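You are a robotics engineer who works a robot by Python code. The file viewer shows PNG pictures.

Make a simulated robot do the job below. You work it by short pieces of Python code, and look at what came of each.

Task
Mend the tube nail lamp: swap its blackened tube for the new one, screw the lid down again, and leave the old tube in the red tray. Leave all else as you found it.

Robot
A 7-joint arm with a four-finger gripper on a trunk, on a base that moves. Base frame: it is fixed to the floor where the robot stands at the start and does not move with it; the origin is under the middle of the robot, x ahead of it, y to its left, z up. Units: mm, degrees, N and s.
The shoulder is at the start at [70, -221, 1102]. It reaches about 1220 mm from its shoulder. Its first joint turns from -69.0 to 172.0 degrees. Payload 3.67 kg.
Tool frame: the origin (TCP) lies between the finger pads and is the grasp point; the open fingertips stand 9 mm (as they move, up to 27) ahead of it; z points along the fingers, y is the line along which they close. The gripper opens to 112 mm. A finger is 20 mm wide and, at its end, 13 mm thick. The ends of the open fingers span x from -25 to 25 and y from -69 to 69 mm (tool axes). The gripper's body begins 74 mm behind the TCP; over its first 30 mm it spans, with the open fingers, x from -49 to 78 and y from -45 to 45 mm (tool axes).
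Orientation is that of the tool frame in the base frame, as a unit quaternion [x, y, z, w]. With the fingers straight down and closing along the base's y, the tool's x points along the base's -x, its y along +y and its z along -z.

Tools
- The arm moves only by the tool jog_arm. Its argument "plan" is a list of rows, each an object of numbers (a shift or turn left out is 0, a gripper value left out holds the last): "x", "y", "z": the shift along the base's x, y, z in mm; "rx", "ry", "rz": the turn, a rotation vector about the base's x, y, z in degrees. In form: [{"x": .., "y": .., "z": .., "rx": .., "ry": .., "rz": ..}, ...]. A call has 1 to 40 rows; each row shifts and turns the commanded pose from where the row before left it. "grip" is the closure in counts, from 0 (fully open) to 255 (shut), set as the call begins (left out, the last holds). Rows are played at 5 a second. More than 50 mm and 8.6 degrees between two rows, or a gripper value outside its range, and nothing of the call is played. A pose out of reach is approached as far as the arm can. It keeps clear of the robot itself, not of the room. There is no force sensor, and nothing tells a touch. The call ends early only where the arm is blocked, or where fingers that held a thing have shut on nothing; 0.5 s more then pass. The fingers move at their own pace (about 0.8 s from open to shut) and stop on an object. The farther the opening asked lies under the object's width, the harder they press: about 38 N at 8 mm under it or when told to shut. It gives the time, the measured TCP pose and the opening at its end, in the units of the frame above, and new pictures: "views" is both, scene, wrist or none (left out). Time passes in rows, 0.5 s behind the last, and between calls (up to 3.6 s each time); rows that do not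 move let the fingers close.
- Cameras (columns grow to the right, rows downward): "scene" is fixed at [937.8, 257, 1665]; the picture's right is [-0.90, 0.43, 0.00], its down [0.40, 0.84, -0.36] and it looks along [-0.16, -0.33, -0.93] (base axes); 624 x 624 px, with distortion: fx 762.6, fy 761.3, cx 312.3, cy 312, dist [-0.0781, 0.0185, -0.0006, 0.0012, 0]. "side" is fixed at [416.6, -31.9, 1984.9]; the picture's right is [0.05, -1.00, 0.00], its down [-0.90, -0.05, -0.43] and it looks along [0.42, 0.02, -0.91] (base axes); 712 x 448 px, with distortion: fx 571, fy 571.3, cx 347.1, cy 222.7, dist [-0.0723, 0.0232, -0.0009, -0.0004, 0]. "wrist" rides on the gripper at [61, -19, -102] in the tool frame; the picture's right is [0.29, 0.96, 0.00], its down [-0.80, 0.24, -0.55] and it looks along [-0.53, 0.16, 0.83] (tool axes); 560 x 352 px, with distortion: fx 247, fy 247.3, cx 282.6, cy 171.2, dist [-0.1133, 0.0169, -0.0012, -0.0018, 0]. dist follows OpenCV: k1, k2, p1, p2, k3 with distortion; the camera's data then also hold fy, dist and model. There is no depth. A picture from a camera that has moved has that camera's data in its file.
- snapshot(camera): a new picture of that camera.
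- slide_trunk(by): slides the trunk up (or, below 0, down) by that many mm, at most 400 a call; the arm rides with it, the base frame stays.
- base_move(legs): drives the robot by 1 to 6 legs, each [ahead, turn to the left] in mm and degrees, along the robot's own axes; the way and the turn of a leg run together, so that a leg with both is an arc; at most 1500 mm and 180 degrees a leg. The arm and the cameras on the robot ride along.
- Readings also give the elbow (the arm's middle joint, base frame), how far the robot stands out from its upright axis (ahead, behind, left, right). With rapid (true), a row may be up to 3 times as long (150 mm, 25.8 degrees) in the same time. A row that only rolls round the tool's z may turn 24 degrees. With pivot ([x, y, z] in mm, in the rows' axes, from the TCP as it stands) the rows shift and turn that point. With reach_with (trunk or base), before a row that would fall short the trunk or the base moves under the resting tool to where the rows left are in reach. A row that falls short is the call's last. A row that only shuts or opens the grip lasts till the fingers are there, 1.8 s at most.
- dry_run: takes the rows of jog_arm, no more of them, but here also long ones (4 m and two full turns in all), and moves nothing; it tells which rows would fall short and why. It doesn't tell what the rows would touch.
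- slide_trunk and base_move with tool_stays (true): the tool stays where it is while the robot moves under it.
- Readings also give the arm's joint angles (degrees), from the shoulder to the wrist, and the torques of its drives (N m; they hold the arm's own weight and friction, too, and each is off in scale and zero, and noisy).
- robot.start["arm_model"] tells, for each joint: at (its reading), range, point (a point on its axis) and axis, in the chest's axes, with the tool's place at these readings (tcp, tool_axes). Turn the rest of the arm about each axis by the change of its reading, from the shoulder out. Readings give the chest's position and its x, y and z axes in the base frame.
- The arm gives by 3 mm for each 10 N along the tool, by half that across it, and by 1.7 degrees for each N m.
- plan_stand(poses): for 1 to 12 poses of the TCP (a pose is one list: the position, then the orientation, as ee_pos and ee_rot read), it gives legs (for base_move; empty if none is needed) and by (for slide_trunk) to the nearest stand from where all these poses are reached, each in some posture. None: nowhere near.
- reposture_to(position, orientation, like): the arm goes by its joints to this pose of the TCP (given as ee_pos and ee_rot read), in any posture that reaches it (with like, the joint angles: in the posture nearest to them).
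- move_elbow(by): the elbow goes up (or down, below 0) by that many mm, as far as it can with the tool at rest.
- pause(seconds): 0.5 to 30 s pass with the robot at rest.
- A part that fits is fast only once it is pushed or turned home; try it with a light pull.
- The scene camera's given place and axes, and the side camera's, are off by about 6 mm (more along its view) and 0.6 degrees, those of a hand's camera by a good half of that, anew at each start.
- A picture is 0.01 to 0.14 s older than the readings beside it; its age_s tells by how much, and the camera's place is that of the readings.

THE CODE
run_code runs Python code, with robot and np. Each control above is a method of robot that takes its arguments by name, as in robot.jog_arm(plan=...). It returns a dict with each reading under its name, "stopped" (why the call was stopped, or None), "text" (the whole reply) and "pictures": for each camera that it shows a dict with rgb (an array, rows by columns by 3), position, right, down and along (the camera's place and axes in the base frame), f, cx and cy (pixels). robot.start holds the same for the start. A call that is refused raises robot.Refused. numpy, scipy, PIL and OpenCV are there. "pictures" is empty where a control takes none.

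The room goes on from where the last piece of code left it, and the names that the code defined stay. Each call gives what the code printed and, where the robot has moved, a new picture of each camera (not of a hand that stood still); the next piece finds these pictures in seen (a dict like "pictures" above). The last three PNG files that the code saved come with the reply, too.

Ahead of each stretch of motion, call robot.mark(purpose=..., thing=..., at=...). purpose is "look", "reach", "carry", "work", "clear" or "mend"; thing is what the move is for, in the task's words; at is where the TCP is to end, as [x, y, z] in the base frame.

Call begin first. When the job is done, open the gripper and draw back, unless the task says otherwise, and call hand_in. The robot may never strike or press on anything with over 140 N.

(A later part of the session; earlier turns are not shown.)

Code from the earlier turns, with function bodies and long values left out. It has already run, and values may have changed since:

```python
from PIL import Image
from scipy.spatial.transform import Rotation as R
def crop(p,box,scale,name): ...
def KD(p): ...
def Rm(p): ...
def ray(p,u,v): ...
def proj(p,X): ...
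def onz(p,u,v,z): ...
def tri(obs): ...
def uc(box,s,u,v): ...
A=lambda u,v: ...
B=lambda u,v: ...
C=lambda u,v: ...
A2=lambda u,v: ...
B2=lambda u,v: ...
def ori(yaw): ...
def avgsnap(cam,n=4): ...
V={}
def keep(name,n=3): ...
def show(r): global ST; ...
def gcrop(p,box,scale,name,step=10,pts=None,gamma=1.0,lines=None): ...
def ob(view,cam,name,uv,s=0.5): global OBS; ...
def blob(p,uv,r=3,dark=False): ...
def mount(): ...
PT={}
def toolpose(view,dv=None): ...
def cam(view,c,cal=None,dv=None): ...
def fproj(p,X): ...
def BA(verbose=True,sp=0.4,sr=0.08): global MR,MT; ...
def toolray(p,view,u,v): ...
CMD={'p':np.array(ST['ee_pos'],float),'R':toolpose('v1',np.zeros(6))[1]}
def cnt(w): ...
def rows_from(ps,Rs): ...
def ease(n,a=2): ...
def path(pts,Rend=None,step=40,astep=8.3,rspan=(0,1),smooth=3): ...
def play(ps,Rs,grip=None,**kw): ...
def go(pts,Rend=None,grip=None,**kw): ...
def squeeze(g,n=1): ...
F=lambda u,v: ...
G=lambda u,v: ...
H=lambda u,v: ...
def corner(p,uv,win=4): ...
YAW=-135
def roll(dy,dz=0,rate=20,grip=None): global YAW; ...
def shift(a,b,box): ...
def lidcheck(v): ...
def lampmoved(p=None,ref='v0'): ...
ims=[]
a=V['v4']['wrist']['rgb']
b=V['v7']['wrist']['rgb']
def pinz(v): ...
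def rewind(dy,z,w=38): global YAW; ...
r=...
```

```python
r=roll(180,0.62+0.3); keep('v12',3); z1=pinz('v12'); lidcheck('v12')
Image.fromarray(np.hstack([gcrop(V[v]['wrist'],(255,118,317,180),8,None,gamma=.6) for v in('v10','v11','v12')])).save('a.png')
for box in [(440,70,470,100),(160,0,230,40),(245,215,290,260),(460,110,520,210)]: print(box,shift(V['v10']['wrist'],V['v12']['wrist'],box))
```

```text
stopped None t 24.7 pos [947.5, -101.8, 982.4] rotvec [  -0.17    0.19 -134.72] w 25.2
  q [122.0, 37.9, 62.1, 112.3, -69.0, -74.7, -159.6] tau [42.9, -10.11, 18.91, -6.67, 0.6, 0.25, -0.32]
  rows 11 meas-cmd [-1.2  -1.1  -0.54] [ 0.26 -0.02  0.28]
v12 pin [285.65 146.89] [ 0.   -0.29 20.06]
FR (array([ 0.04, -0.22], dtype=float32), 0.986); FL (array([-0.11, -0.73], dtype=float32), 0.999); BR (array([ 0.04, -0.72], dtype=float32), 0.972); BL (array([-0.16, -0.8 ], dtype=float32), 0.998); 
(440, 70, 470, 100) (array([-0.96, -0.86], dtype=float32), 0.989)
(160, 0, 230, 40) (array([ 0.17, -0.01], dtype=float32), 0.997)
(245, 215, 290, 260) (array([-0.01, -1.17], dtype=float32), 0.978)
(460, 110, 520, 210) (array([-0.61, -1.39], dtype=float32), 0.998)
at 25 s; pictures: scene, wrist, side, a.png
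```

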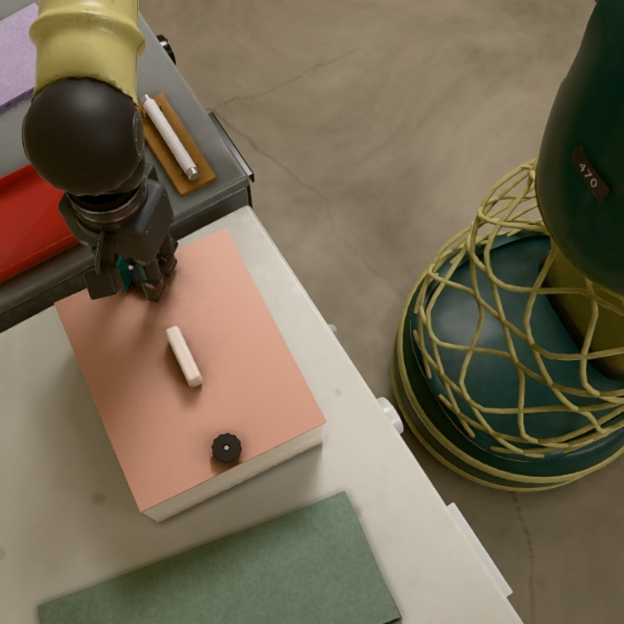

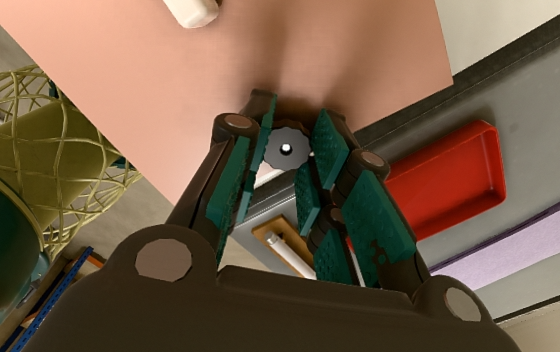

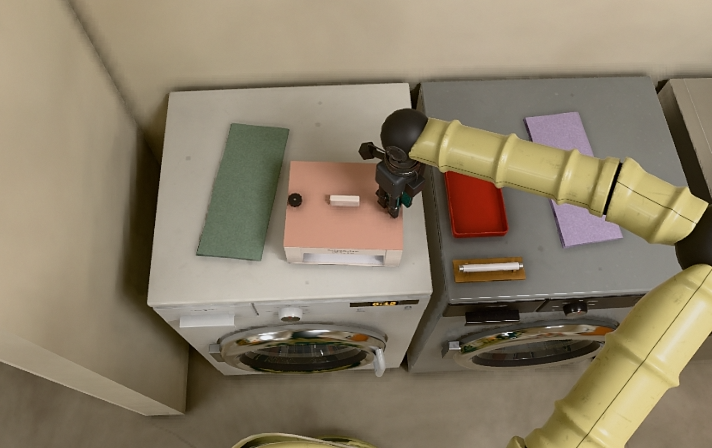

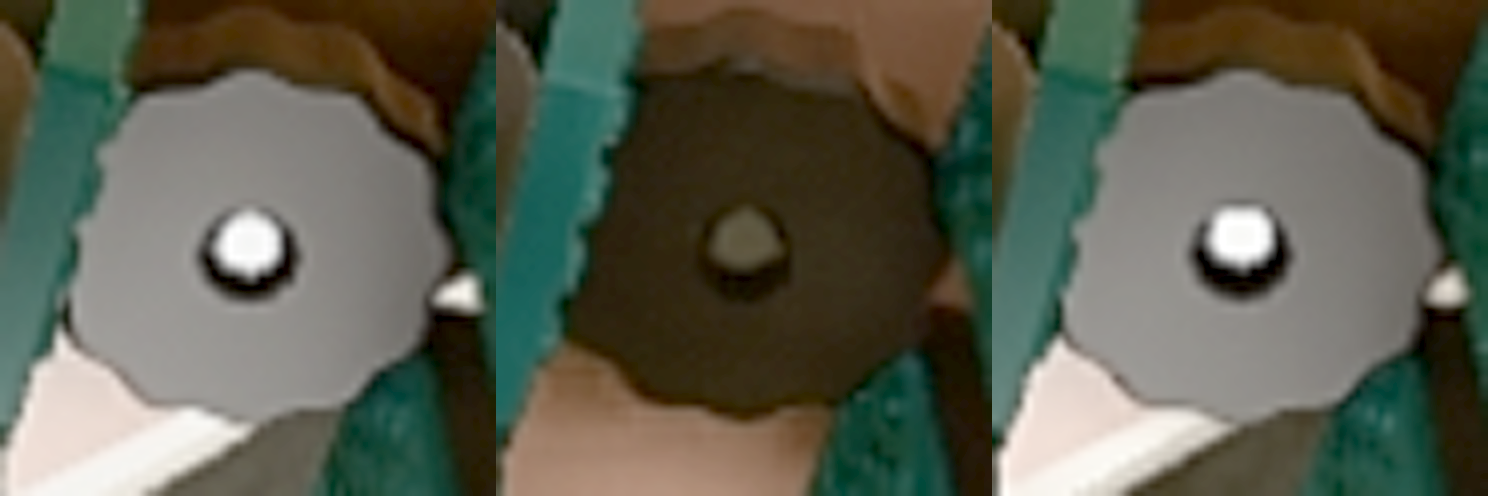

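```python
def cmpimg(vs,name='a.png'):
    Image.fromarray(np.hstack([gcrop(V[v]['wrist'],(255,118,317,180),7,None,gamma=.6) for v in vs])).save(name)
r=rewind(-360,981.0)
r=squeeze(cnt(17)); keep('v13',2); z0=pinz('v13')
if 22<r['gripper_width']<30:
    r=roll(180,0.62+1.2); keep('v14',2); z1=pinz('v14'); lidcheck('v14')
cmpimg(['v13','v14'])
```

```text
stopped None t 29.0 pos [949.4, -99.8, 982.9] rotvec [   0.3     0.12 -135.08] w 37.8
  q [153.7, -10.3, 6.0, 112.2, 9.9, -40.5, 137.9] tau [33.71, 4.94, -2.09, -11.59, 0.37, -0.33, -0.24]
  rows 17 meas-cmd [0.7 0.9 1.9] [-0.12 -0.3  -0.08]
stopped None t 30.1 pos [949.3, -101.0, 982.2] rotvec [   0.41    0.08 -135.08] w 26.2
  q [153.7, -10.4, 6.0, 112.4, 9.9, -40.3, 137.9] tau [33.83, 4.51, -1.22, -11.6, 0.76, -1.39, -0.27]
  rows 1 meas-cmd [ 0.6 -0.3  1.2] [-0.23 -0.34 -0.08]
v13 pin [285.57 148.19] [ 0.   -0.35 18.54]
stopped None t 32.7 pos [950.0, -102.3, 982.7] rotvec [-0.32  0.13 45.28] w 26.2
  q [140.2, 24.3, 36.9, 112.1, -50.7, -55.9, 8.2] tau [39.71, -9.63, 13.08, -11.42, 0.54, -0.07, -0.31]
  rows 11 meas-cmd [ 1.3  -1.6  -0.12] [-0.32 -0.13  0.28]
v14 pin [285.81 147.36] [ 0.   -0.2  19.57]
FR (array([-1.2 , -0.43], dtype=float32), 0.992); FL (array([-0.26, -1.39], dtype=float32), 0.983); BR (array([-0.78, -0.42], dtype=float32), 0.961); BL (array([-0.01, -0.75], dtype=float32), 0.998);
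at 33 s; pictures: scene, wrist, side, a.png
```

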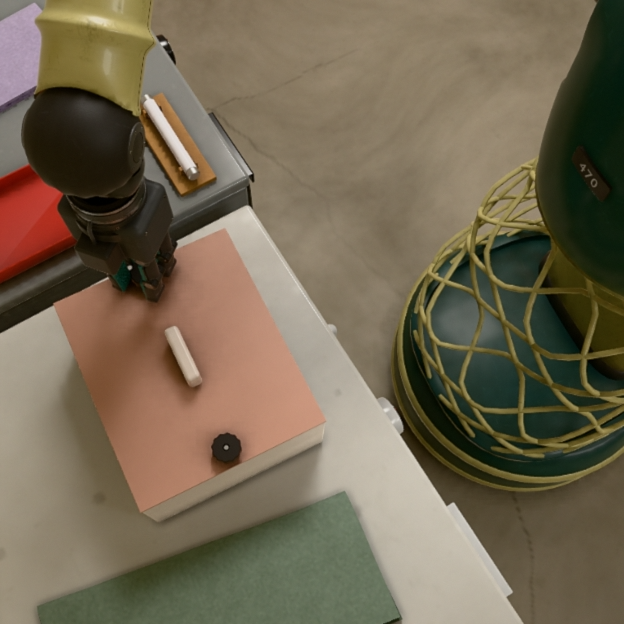

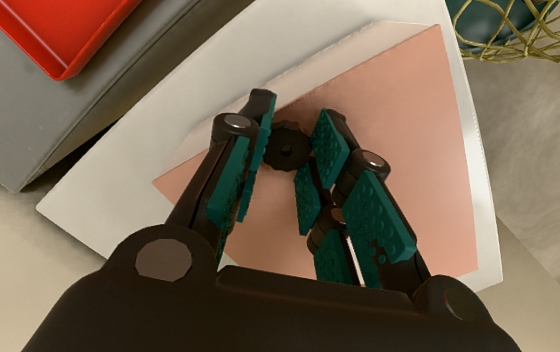

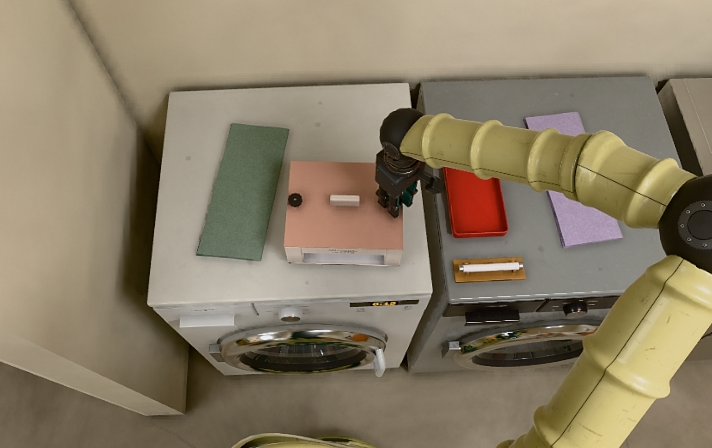

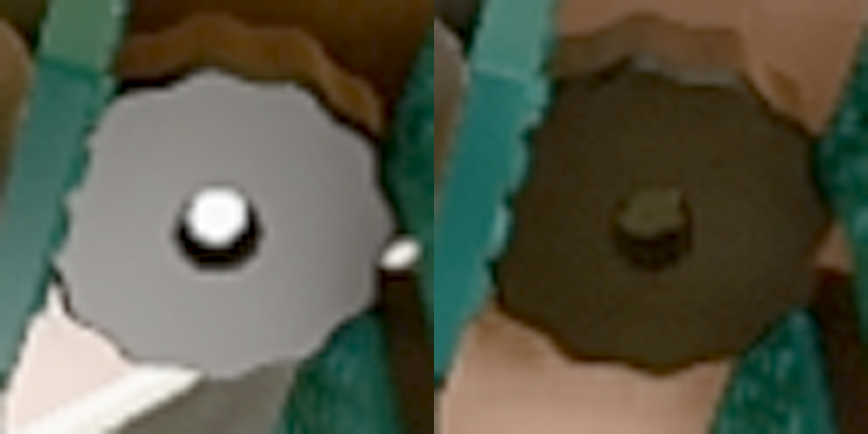

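```python
r=roll(180,0.62+0.3); keep('v15',3); z1=pinz('v15'); lidcheck('v15')
cmpimg(['v13','v14','v15'])
for box in [(440,70,470,100),(160,0,230,40),(245,215,290,260),(460,110,520,210)]: print(box,shift(V['v13']['wrist'],V['v15']['wrist'],box))
```

```text
stopped None t 35.2 pos [950.1, -102.3, 983.2] rotvec [   0.15    0.06 -134.72] w 25.5
  q [121.7, 37.9, 62.6, 112.1, -69.2, -75.4, -159.4] tau [43.63, -10.74, 19.0, -5.52, 0.4, 0.23, -0.11]
  rows 11 meas-cmd [ 1.4  -1.6  -0.54] [-0.06 -0.15  0.28]
v15 pin [285.71 147.29] [ 0.   -0.26 19.62]
FR (array([-0.21, -0.17], dtype=float32), 0.982); FL (array([-0.15, -0.95], dtype=float32), 0.997); BR (array([-0.24, -0.67], dtype=float32), 0.974); BL (array([-0.02, -0.87], dtype=float32), 0.999); 
(440, 70, 470, 100) (array([-0.3 , -0.36], dtype=float32), 0.96)
(160, 0, 230, 40) (array([ 0.76, -0.85], dtype=float32), 0.996)
(245, 215, 290, 260) (array([-0.13, -0.8 ], dtype=float32), 0.983)
(460, 110, 520, 210) (array([-0.4 , -0.08], dtype=float32), 0.995)
at 35 s; pictures: scene, wrist, side, a.png
```

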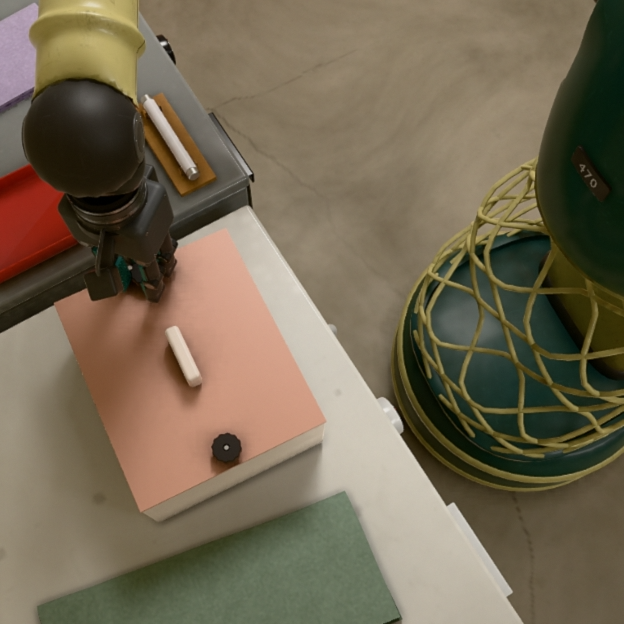

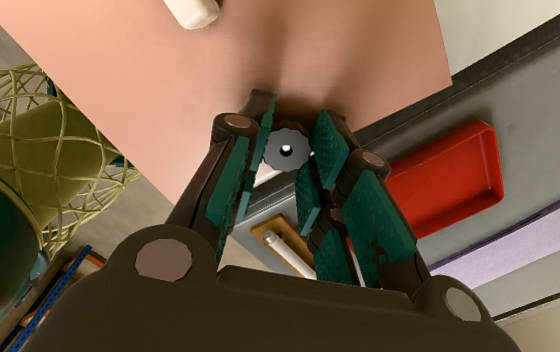

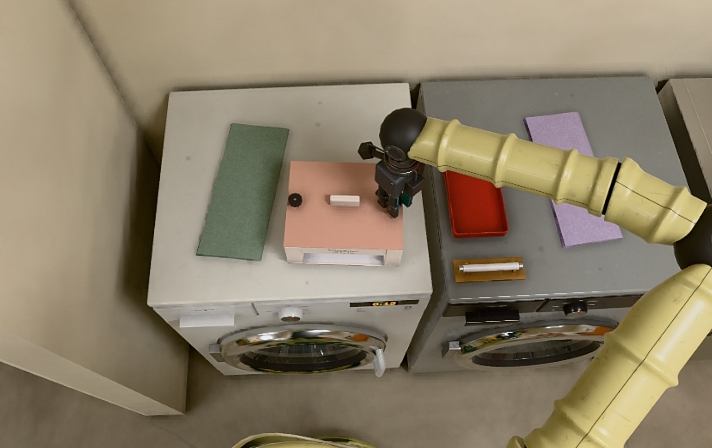

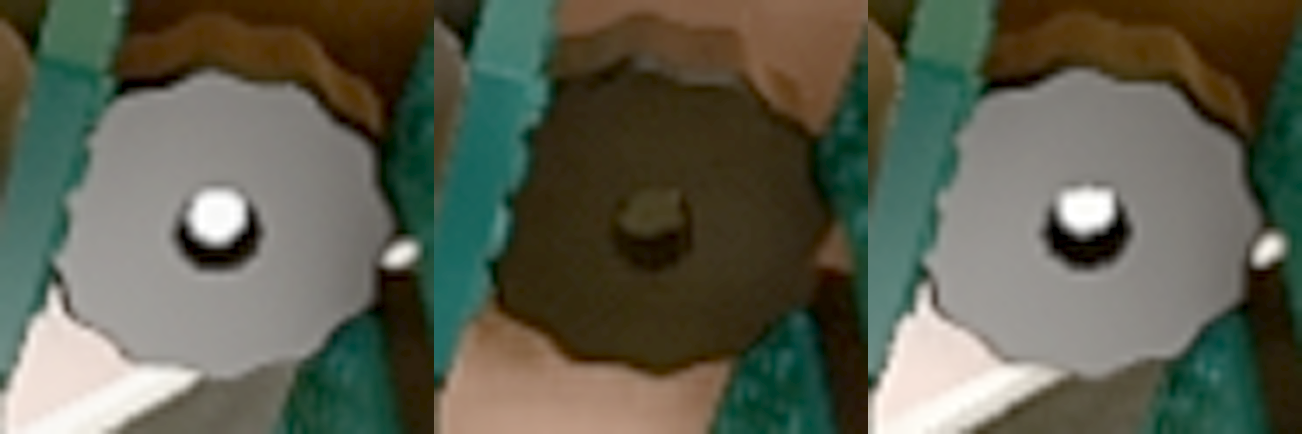

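```python
CMD['p']=CMD['p']+[0.3,0.3,0]
def rewind(dy,p,w=38):
    global YAW
    for n in range(1,40):
        t=ease(n,1)
        if np.diff(np.r_[0,t]).max()*abs(dy)<=23.5: break
    t=np.r_[0,t]; p0=CMD['p'].copy(); R0=CMD['R']; d=np.array(p)-p0
    r=play([p0+d*k for k in t],[R0*R.from_euler('z',-dy*k,degrees=True) for k in t],grip=cnt(w)); YAW+=dy; return r
r=rewind(-360,[948.7,-101.1,982.0])
r=squeeze(cnt(17)); keep('v16',2); z0=pinz('v16')
if 22<r['gripper_width']<30:
    r=roll(180,0.5+1.0); keep('v17',2); z1=pinz('v17'); lidcheck('v17')
cmpimg(['v16','v17'])
```

```text
stopped None t 39.3 pos [950.4, -102.0, 983.7] rotvec [  -0.17    0.19 -135.33] w 37.6
  q [153.5, -8.8, 6.9, 112.1, 7.6, -40.6, 139.9] tau [34.22, 1.62, -2.67, -12.64, 0.93, -0.51, -0.48]
  rows 17 meas-cmd [ 1.7 -0.9  1.7] [ 0.26 -0.02 -0.33]
stopped None t 39.9 pos [949.9, -102.6, 983.6] rotvec [  -0.17    0.19 -134.82] w 25.7
  q [153.6, -8.7, 7.0, 112.2, 7.3, -40.5, 139.8] tau [32.97, 3.75, -1.33, -12.78, 0.95, -0.54, -0.32]
  rows 1 meas-cmd [ 1.2 -1.5  1.6] [ 0.26 -0.02  0.18]
v16 pin [285.62 146.54] [ 0.   -0.31 20.47]
stopped None t 42.6 pos [949.3, -101.9, 983.4] rotvec [-0.42  0.18 45.18] w 25.2
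  q [139.8, 24.9, 37.8, 112.3, -51.5, -56.7, 9.2] tau [40.17, -10.56, 12.62, -10.48, 0.75, -0.22, -0.32]
  rows 11 meas-cmd [ 0.6 -0.8 -0.1] [-0.42 -0.18  0.18]
v17 pin [285.72 145.  ] [ 0.   -0.23 22.32]
FR (array([ 0.18, -0.39], dtype=float32), 0.996); FL (array([-0.03, -0.76], dtype=float32), 0.999); BR (array([ 0.27, -1.24], dtype=float32), 0.941); BL (array([-0.22, -1.05], dtype=float32), 0.996);
at 43 s; pictures: scene, wrist, side, a.png
```

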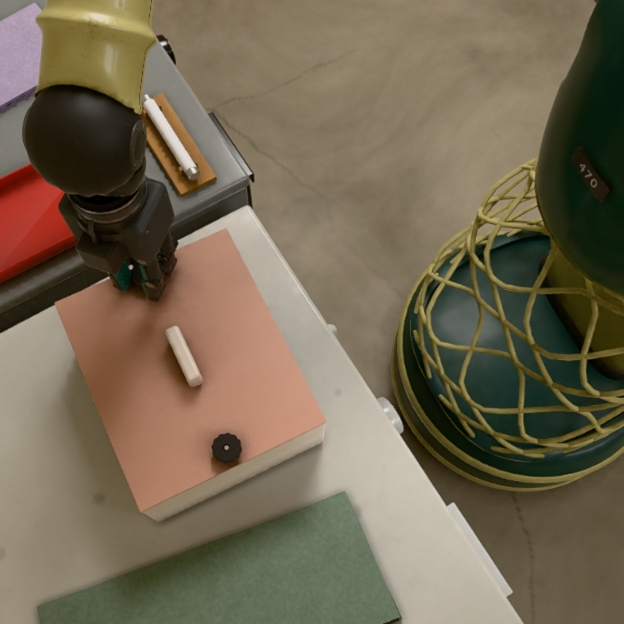

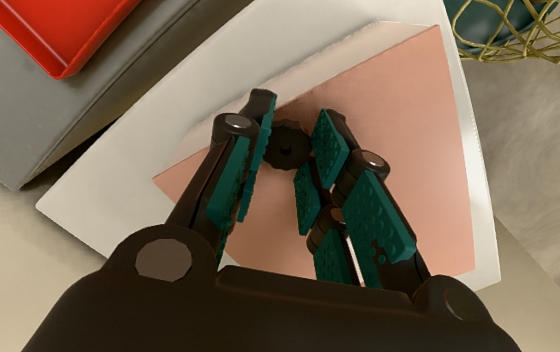

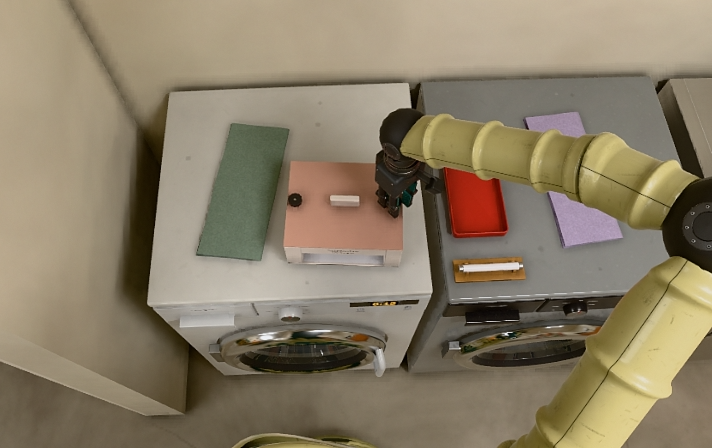

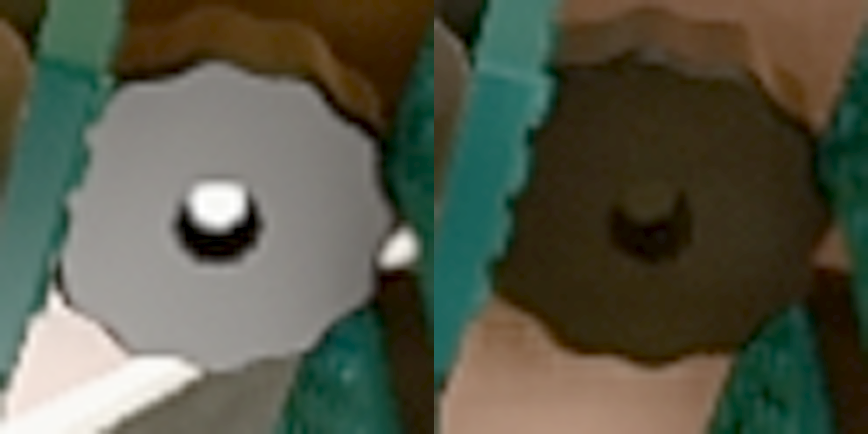

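```python
r=roll(180,0.5+0.8); keep('v18',3); z1=pinz('v18'); lidcheck('v18')
cmpimg(['v16','v17','v18'])
for box in [(440,70,470,100),(160,0,230,40),(245,215,290,260),(460,110,520,210)]: print(box,shift(V['v16']['wrist'],V['v18']['wrist'],box))
for v in ('v4','v7','v10','v12','v13','v15','v16','v18'):
    print(v,V[v]['wrist']['rgb'][140:158,284:288].mean((1,2)).round().astype(int))
```

```text
stopped None t 45.4 pos [948.1, -101.1, 986.9] rotvec [   0.04    0.11 -135.08] w 25.2
  q [121.8, 38.1, 63.0, 112.2, -69.1, -75.7, -159.2] tau [39.12, -10.08, 16.89, -5.38, 0.61, -0.17, -0.27]
  rows 11 meas-cmd [-0.6  0.   2.1] [ 0.04 -0.11 -0.08]
v18 pin [280.39 143.16] [ 0.   -3.33 22.79]
FR (array([ 0.16, -0.28], dtype=float32), 0.987); FL (array([-0.1 , -0.74], dtype=float32), 0.999); BR (array([ 0.1 , -0.87], dtype=float32), 0.975); BL (array([-0.17, -0.99], dtype=float32), 0.997); 
(440, 70, 470, 100) (array([-2.73, -0.65], dtype=float32), 0.976)
(160, 0, 230, 40) (array([2.88, 0.93], dtype=float32), 0.987)
(245, 215, 290, 260) (array([ 0.87, -1.9 ], dtype=float32), 0.987)
(460, 110, 520, 210) (array([-2.  , -1.98], dtype=float32), 0.997)
v4 [ 99 100 103 107  84  46 161 252 253 250 252 252 211  95  12  34 103 116]
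v7 [ 79  80  82  83  50 156 242 243 240 242 244 190  80  10   3  33  89  93]
v10 [ 91  93  94  91 113 196 243 244 242 244 244 168  53   5   6  42 107 104]
v12 [ 83  85  83  77 185 250 248 247 249 250 162  44   3   2   9  48  98  96]
v13 [ 92  94  95  93  90 178 244 247 245 246 248 227 123  19   2   4  39 110]
v15 [ 85  86  86  83  90 190 250 249 251 253 177  56   5   2   1   7  45 105]
v16 [ 92  93  91  87 183 243 244 243 247 218 106  15   1   1   4  43 109 105]
v18 [78 79 82 85 36  2  0  0  0  0  0  0  0  0 15 56 95 91]
at 45 s; pictures: scene, wrist, side, a.png
```

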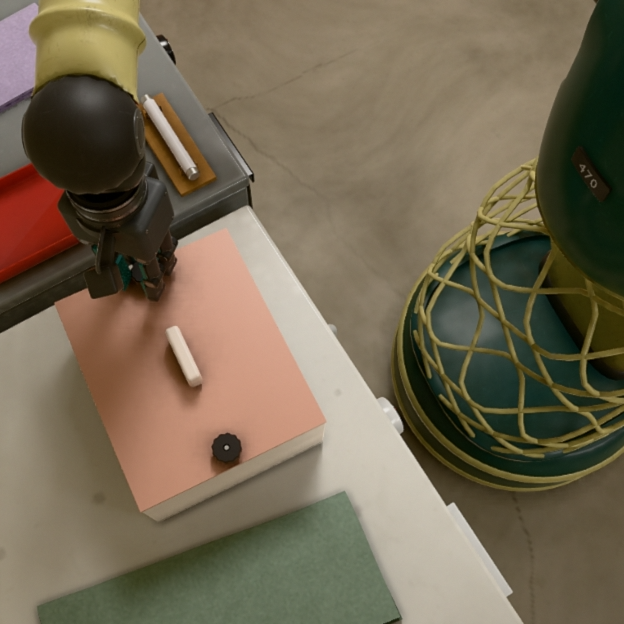

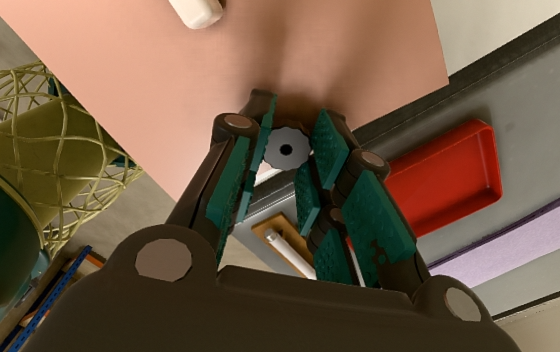

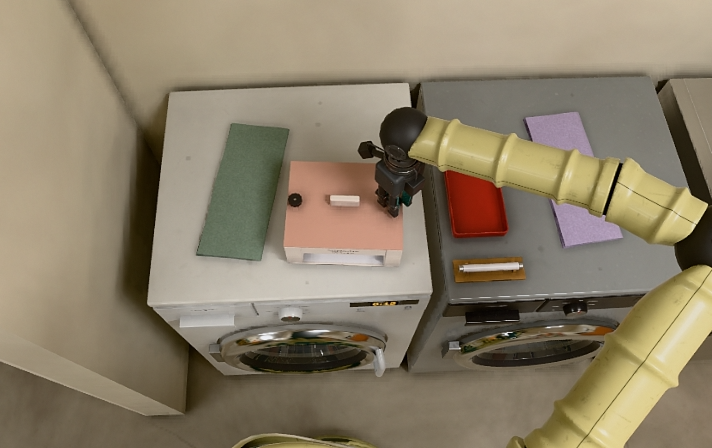

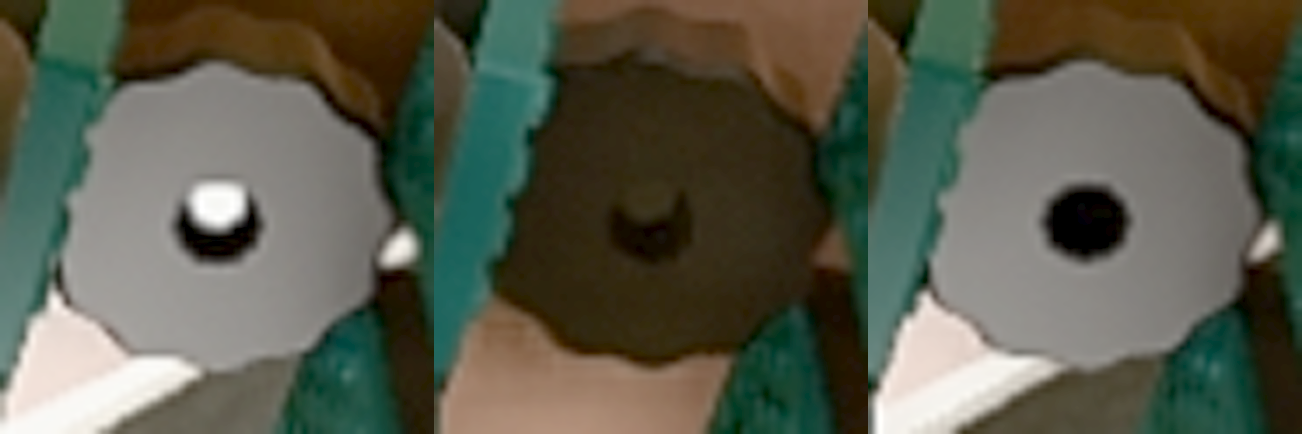

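```python
def ypath(pts,yaw,step=40,astep=8.3,rspan=(0,1),smooth=3,a=2):
    P=np.array([CMD['p']]+[np.array(p,float) for p in pts])
    for i in range(smooth if len(P)>2 else 0):
        Q=[P[0]]
        for j,(a_,b) in enumerate(zip(P[:-1],P[1:])):
            if j>0: Q.append(.75*a_+.25*b)
            if j<len(P)-2: Q.append(.25*a_+.75*b)
        P=np.array(Q+[P[-1]])
    s=np.r_[0,np.cumsum(np.linalg.norm(np.diff(P,axis=0),axis=1))]; L=max(s[-1],1e-9)
    for n in range(1,41):
        t=ease(n,a); ps=np.array([np.interp(t*L,s,P[:,k]) for k in range(3)]).T
        tr=np.clip((t-rspan[0])/(rspan[1]-rspan[0]),0,1)
        if np.diff(np.r_[0,t]).max()*L<=step and np.diff(np.r_[0,tr]).max()*abs(yaw-YAW)<=astep: break
    else: raise Exception('too long')
    return list(ps),[ori(YAW+(yaw-YAW)*k) for k in tr]
robot.mark(purpose='carry',thing="right lid screw (thumb nut)",at=[810,275,878.5])
r=go([CMD['p']+[0,0,28]],step=12); keep('v19',3); lidcheck('v19')
ps,Rs=ypath([[935,-85,1045],[815,150,1045],[810,275,1000],[810,275,895]],0,astep=16,rspan=(0,.85))
print(len(ps),robot.dry_run(plan=rows_from(ps,Rs))['text']); print(np.array(ps).round())
gcrop(V['v19']['wrist'],(200,60,420,260),4,'a.png',gamma=.7)
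gcrop(V['v19']['side'],(360,170,430,240),10,'b.png',gamma=.7)
gcrop(V['v19']['scene'],(100,230,200,330),8,'c.png',gamma=.7)
```

```text
stopped None t 46.7 pos [948.0, -101.1, 1014.2] rotvec [  -0.06    0.15 -135.08] w 25.2
  q [123.1, 38.3, 64.4, 111.4, -67.3, -77.8, -159.7] tau [39.02, -10.75, 15.92, -7.36, 0.44, -0.36, -0.15]
  rows 4 meas-cmd [-0.7  0.   1.4] [ 0.15 -0.06 -0.08]
FR (array([ 0.22, -0.2 ], dtype=float32), 0.989); FL (array([ 0.02, -0.58], dtype=float32), 1.0); BR (array([ 0.12, -0.84], dtype=float32), 0.977); BL (array([ 0.04, -0.81], dtype=float32), 0.999); 
19 every row is in reach
[[ 944.  -96. 1023.]
 [ 934.  -80. 1036.]
 [ 920.  -55. 1041.]
 [ 907.  -29. 1044.]
 [ 893.   -3. 1045.]
 [ 879.   24. 1045.]
 [ 866.   50. 1045.]
 [ 853.   77. 1044.]
 [ 842.  104. 1043.]
 [ 831.  132. 1040.]
 [ 822.  159. 1036.]
 [ 815.  188. 1030.]
 [ 812.  216. 1021.]
 [ 811.  242. 1008.]
 [ 810.  263.  988.]
 [ 810.  273.  960.]
 [ 810.  275.  931.]
 [ 810.  275.  907.]
 [ 810.  275.  895.]]
at 47 s; pictures: scene, wrist, side, a.png, b.png, c.png
```

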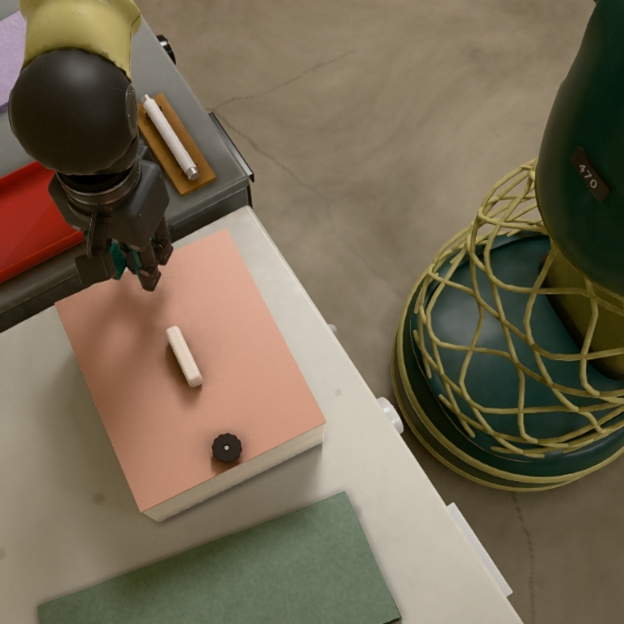

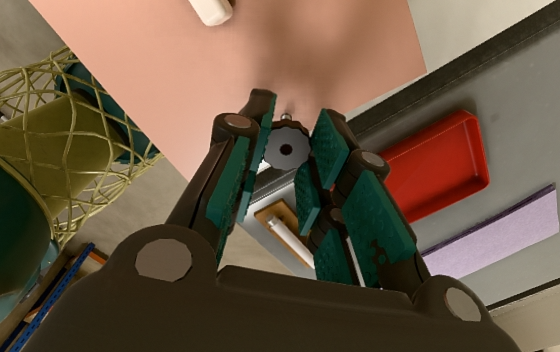

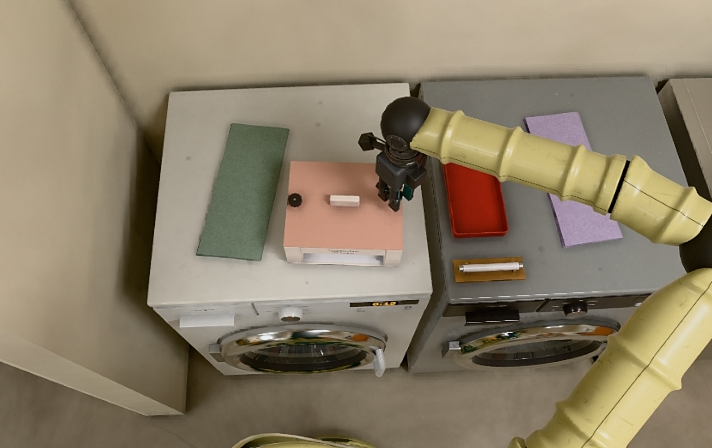

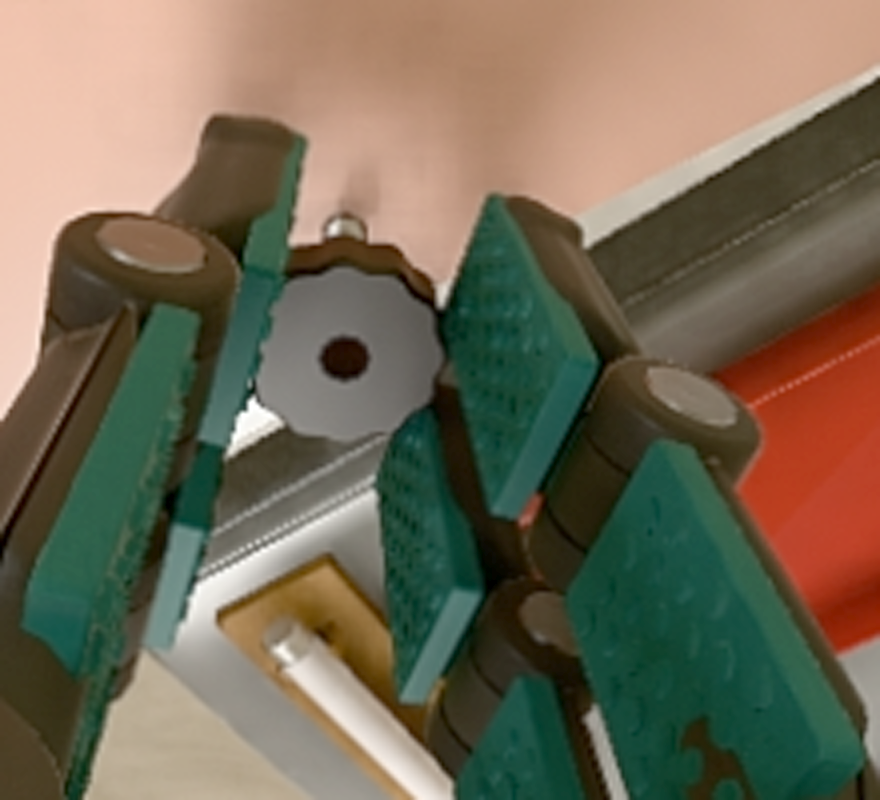

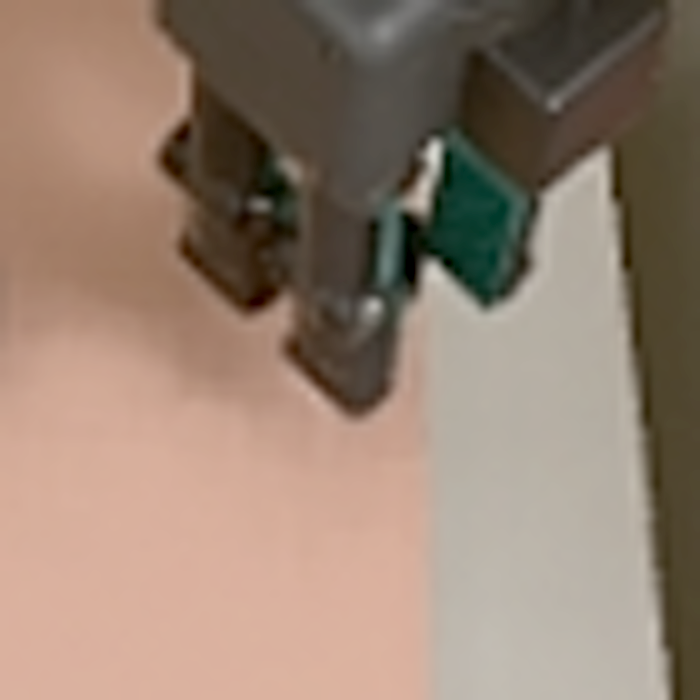

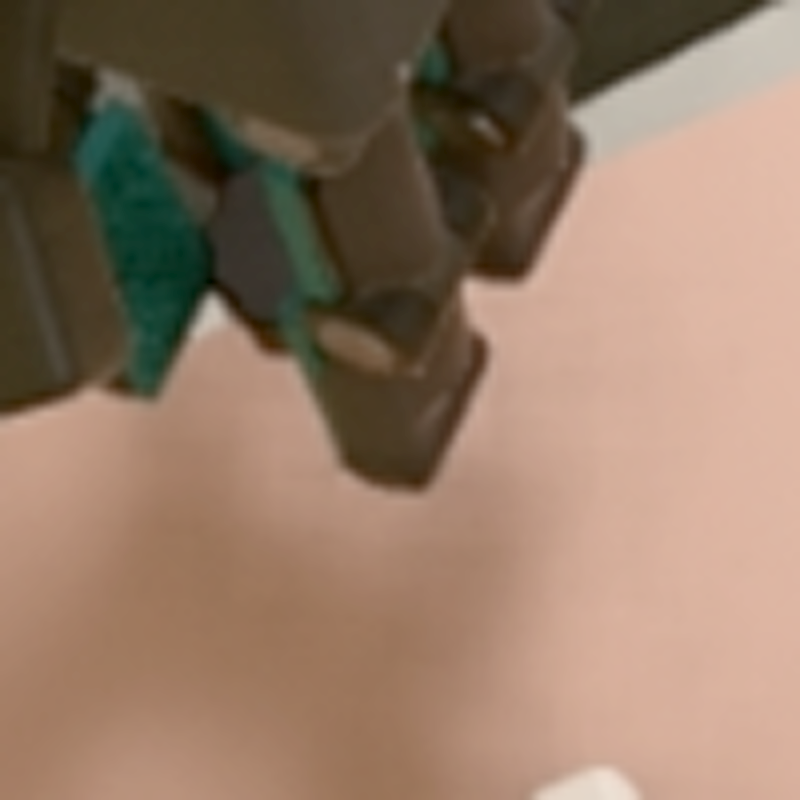

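```python
r=play(ps,Rs,rapid=True); YAW=0
keep('v20',3)
gcrop(V['v20']['scene'],(115,245,185,315),12,'a.png',gamma=.8)
gcrop(V['v20']['scene'],(330,400,560,624),4,'b.png',gamma=.8)
gcrop(V['v20']['side'],(150,200,320,330),6,'c.png',gamma=.8)
```

```text
stopped None t 52.3 pos [809.9, 276.3, 897.6] rotvec [-0.11  0.11  0.23] w 25.2
  q [134.1, -12.7, 52.8, 103.4, -42.3, -45.7, 80.2] tau [34.68, 12.64, 9.18, -10.27, 0.4, -0.3, -0.28]
  rows 19 meas-cmd [-0.1  1.3  2.6] [-0.11  0.11  0.23]
at 52 s; pictures: scene, wrist, side, a.png, b.png, c.png
```

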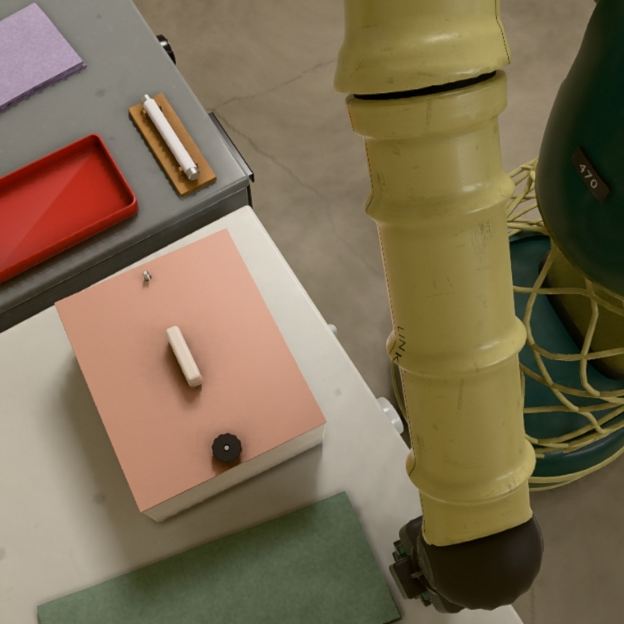

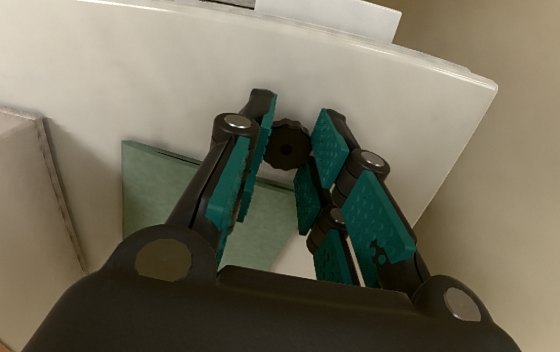

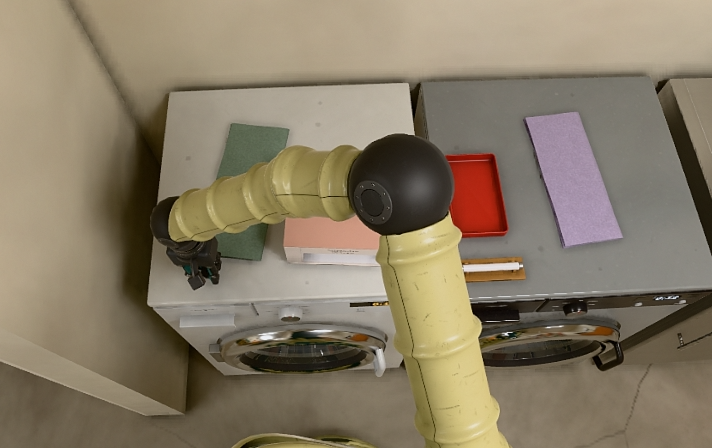

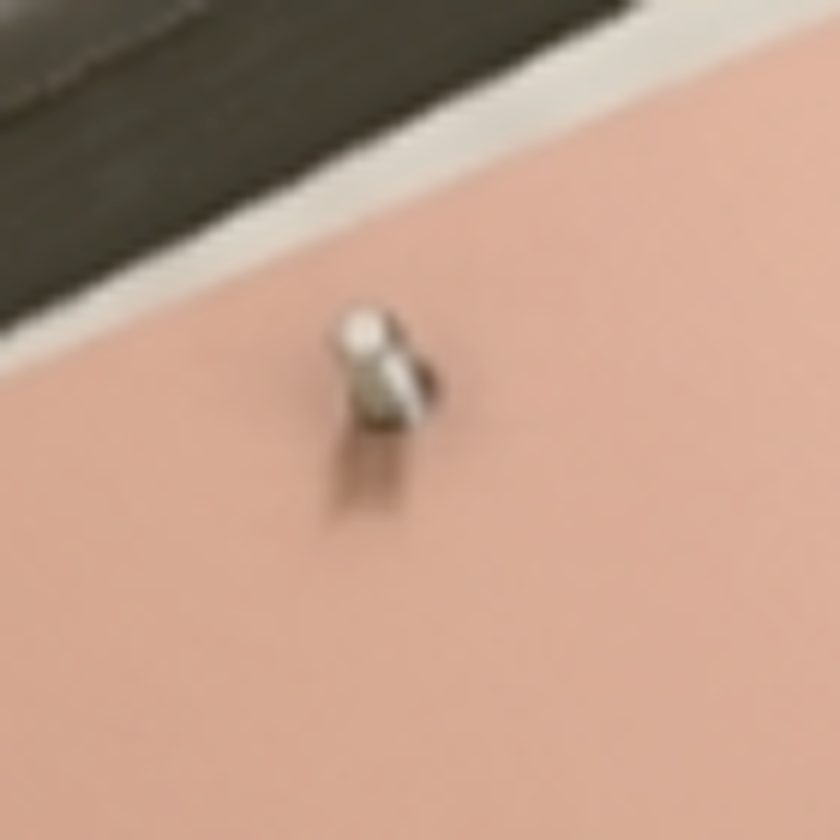

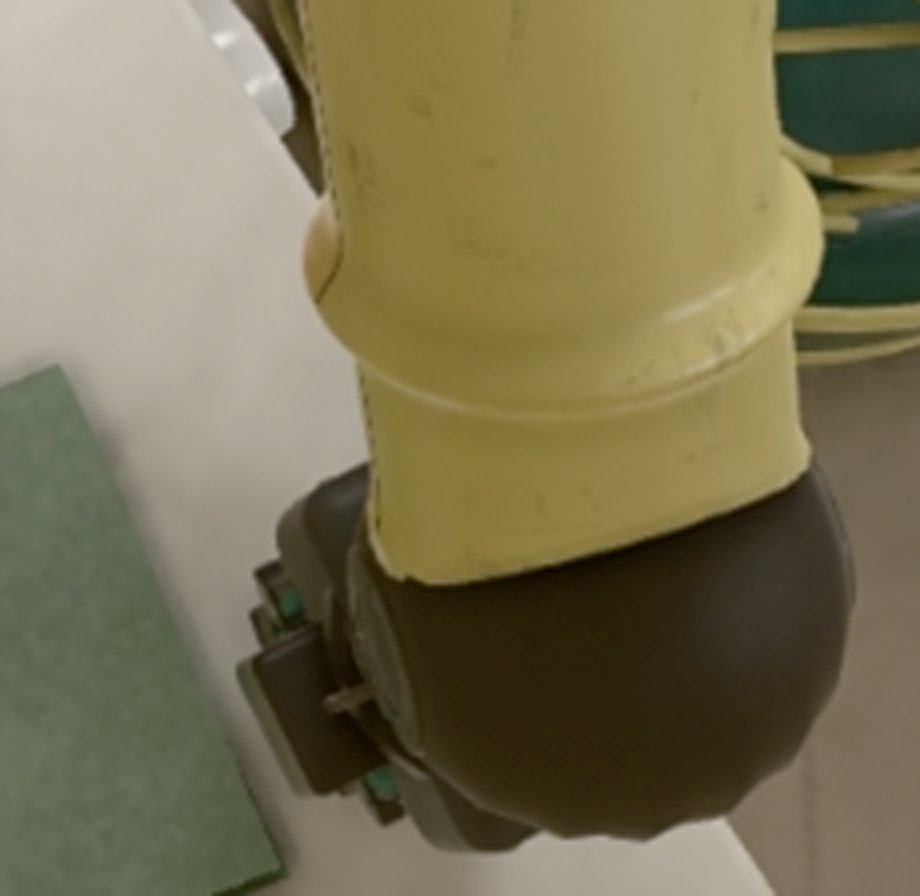

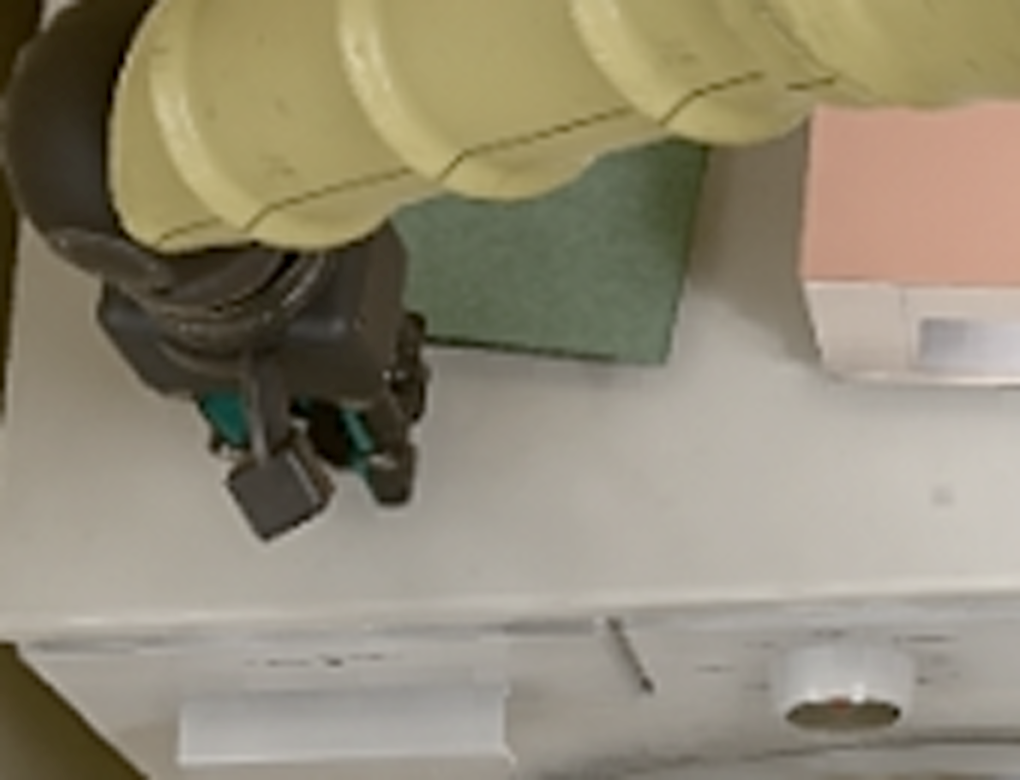

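```python
r=go([[810,275,877.6]],step=7); keep('v21',2)
cmpimg(['v20','v21'])
```

```text
stopped None t 53.6 pos [812.5, 276.3, 880.3] rotvec [-0.11  0.11  0.23] w 25.2
  q [133.2, -13.6, 51.7, 103.3, -42.6, -44.3, 80.2] tau [33.48, 11.33, 7.26, -8.58, 0.56, -0.5, -0.28]
  rows 4 meas-cmd [2.5 1.3 2.7] [-0.11  0.11  0.23]
at 54 s; pictures: scene, wrist, side, a.png
```

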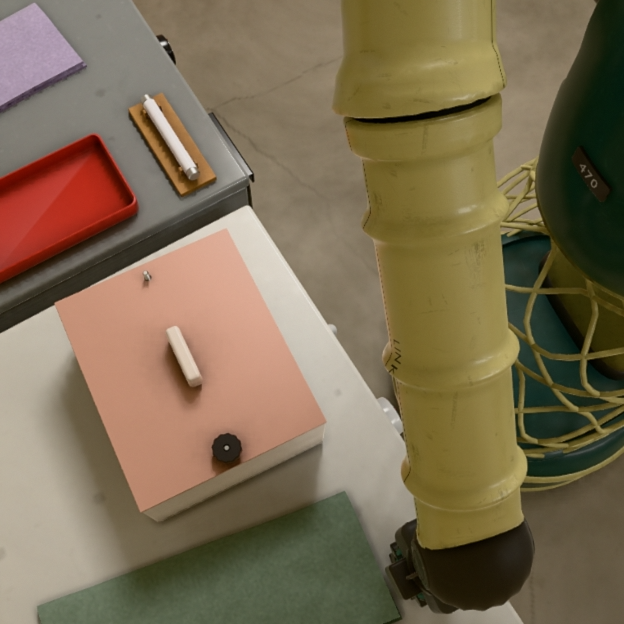

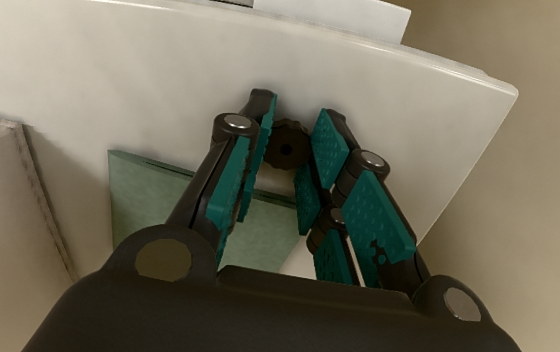

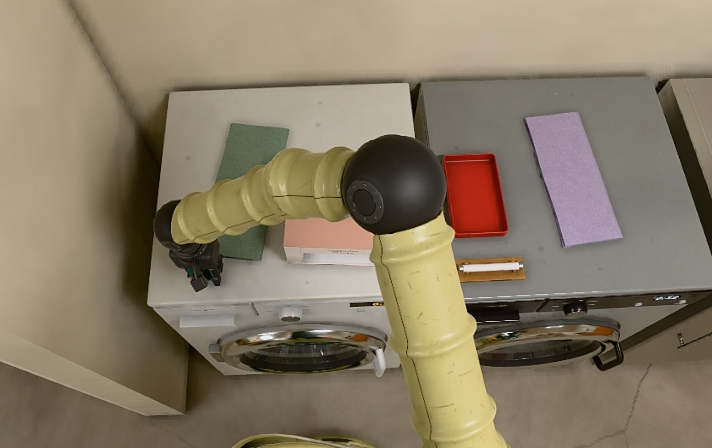

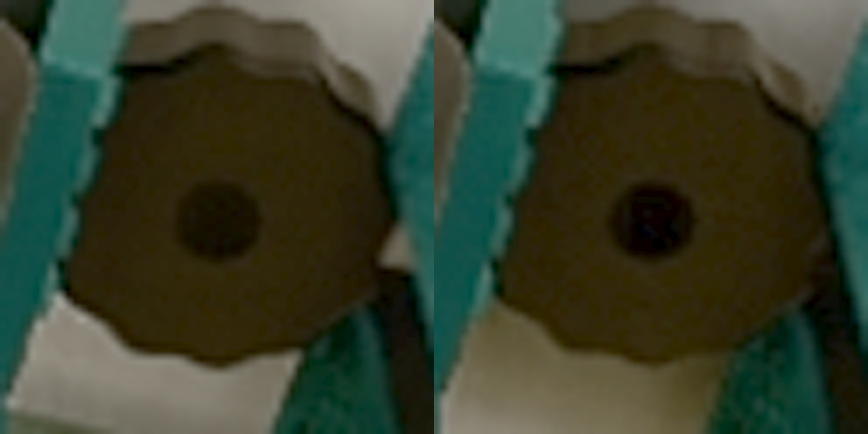

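```python
NUT1=dict(p=CMD['p'].copy(),yaw=0)
sc=cam('v21','scene'); KL=onz(sc,*blob(sc,proj(sc,PT['kL'])[0],4.5),PT['kL'][2]); print(KL,PT['kL'])
tgt=np.array([KL[0]-0.5,KL[1]+0.0,1005])
for y0 in (-105,-115,-125):
    ps,Rs=ypath([[810,275,960],[830,250,1040],[tgt[0],tgt[1],1050],tgt],y0,astep=12,rspan=(0.15,.95))
    print(y0,len(ps),robot.dry_run(plan=rows_from(ps,Rs)+[dict(z=-26)]+[dict(rz=60)]*6)['text'])
print(np.array(ps).round())
```

```text
[944.04 100.28 962.6 ] [944.23 100.92 962.6 ]
-105 13 every row is in reach
-115 14 every row is in reach
-125 15 every row is in reach
[[ 810.  275.  889.]
 [ 810.  275.  911.]
 [ 811.  274.  939.]
 [ 813.  271.  966.]
 [ 818.  265.  993.]
 [ 827.  254. 1016.]
 [ 841.  235. 1031.]
 [ 857.  214. 1039.]
 [ 874.  192. 1043.]
 [ 890.  170. 1045.]
 [ 907.  148. 1046.]
 [ 924.  126. 1045.]
 [ 940.  105. 1036.]
 [ 944.  100. 1016.]
 [ 944.  100. 1005.]]
at 54 s; pictures: scene, wrist, side
```

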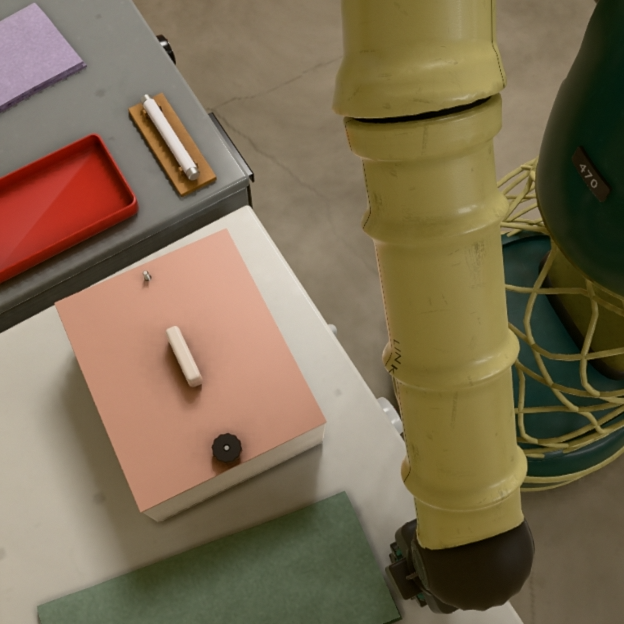

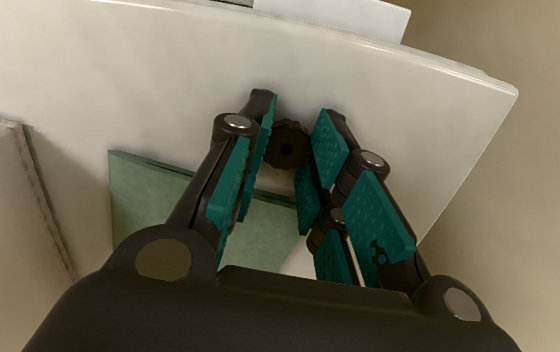

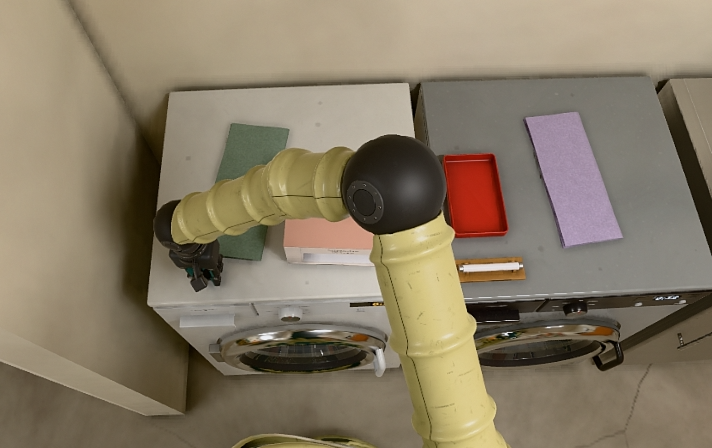

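```python
robot.mark(purpose='clear',thing="right lid screw (thumb nut)",at=[810,275,880])
r=squeeze(cnt(42))
robot.mark(purpose='reach',thing="left lid screw (thumb nut)",at=[943.6,100.3,979])
tgt[2]=997
ps,Rs=ypath([[810,275,960],[830,250,1040],[tgt[0],tgt[1],1050],[tgt[0],tgt[1],1015],tgt],-120,astep=12,rspan=(0.15,.9))
r=play(ps,Rs,rapid=True); YAW=-120
keep('v22',3)
w=cam('v22','wrist'); uv=blob(w,proj(w,KL)[0],6); X=onz(w,*uv,KL[2]); t,Rt=toolpose('v22'); print(uv,proj(w,KL),X,'rel',X-t)
gcrop(w,(200,60,420,260),4,'a.png',pts=proj(w,KL))
```

```text
stopped None t 54.1 pos [810.9, 275.5, 879.0] rotvec [-0.11  0.11  0.23] w 42.3
  q [133.1, -13.6, 51.6, 103.3, -42.6, -44.2, 80.2] tau [36.93, 13.13, 7.93, -8.9, 0.39, -0.49, -0.24]
  rows 1 meas-cmd [0.9 0.5 1.4] [-0.11  0.11  0.23]
stopped None t 57.6 pos [940.9, 99.2, 996.6] rotvec [  -0.3     0.17 -120.  ] w 42.3
  q [150.5, -12.0, 26.4, 102.6, -4.1, -45.9, 151.7] tau [35.1, 12.22, 0.89, -14.69, 0.49, -0.37, -0.29]
  rows 15 meas-cmd [-2.64 -1.08 -0.4 ] [0.3  0.17 0.  ]
(np.float64(288.1642188226923), np.float64(134.78994937193832)) [[290.79 133.45]] [942.33  99.78 962.6 ] rel [  1.43   0.58 -34.  ]
at 58 s; pictures: scene, wrist, side, a.png
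```

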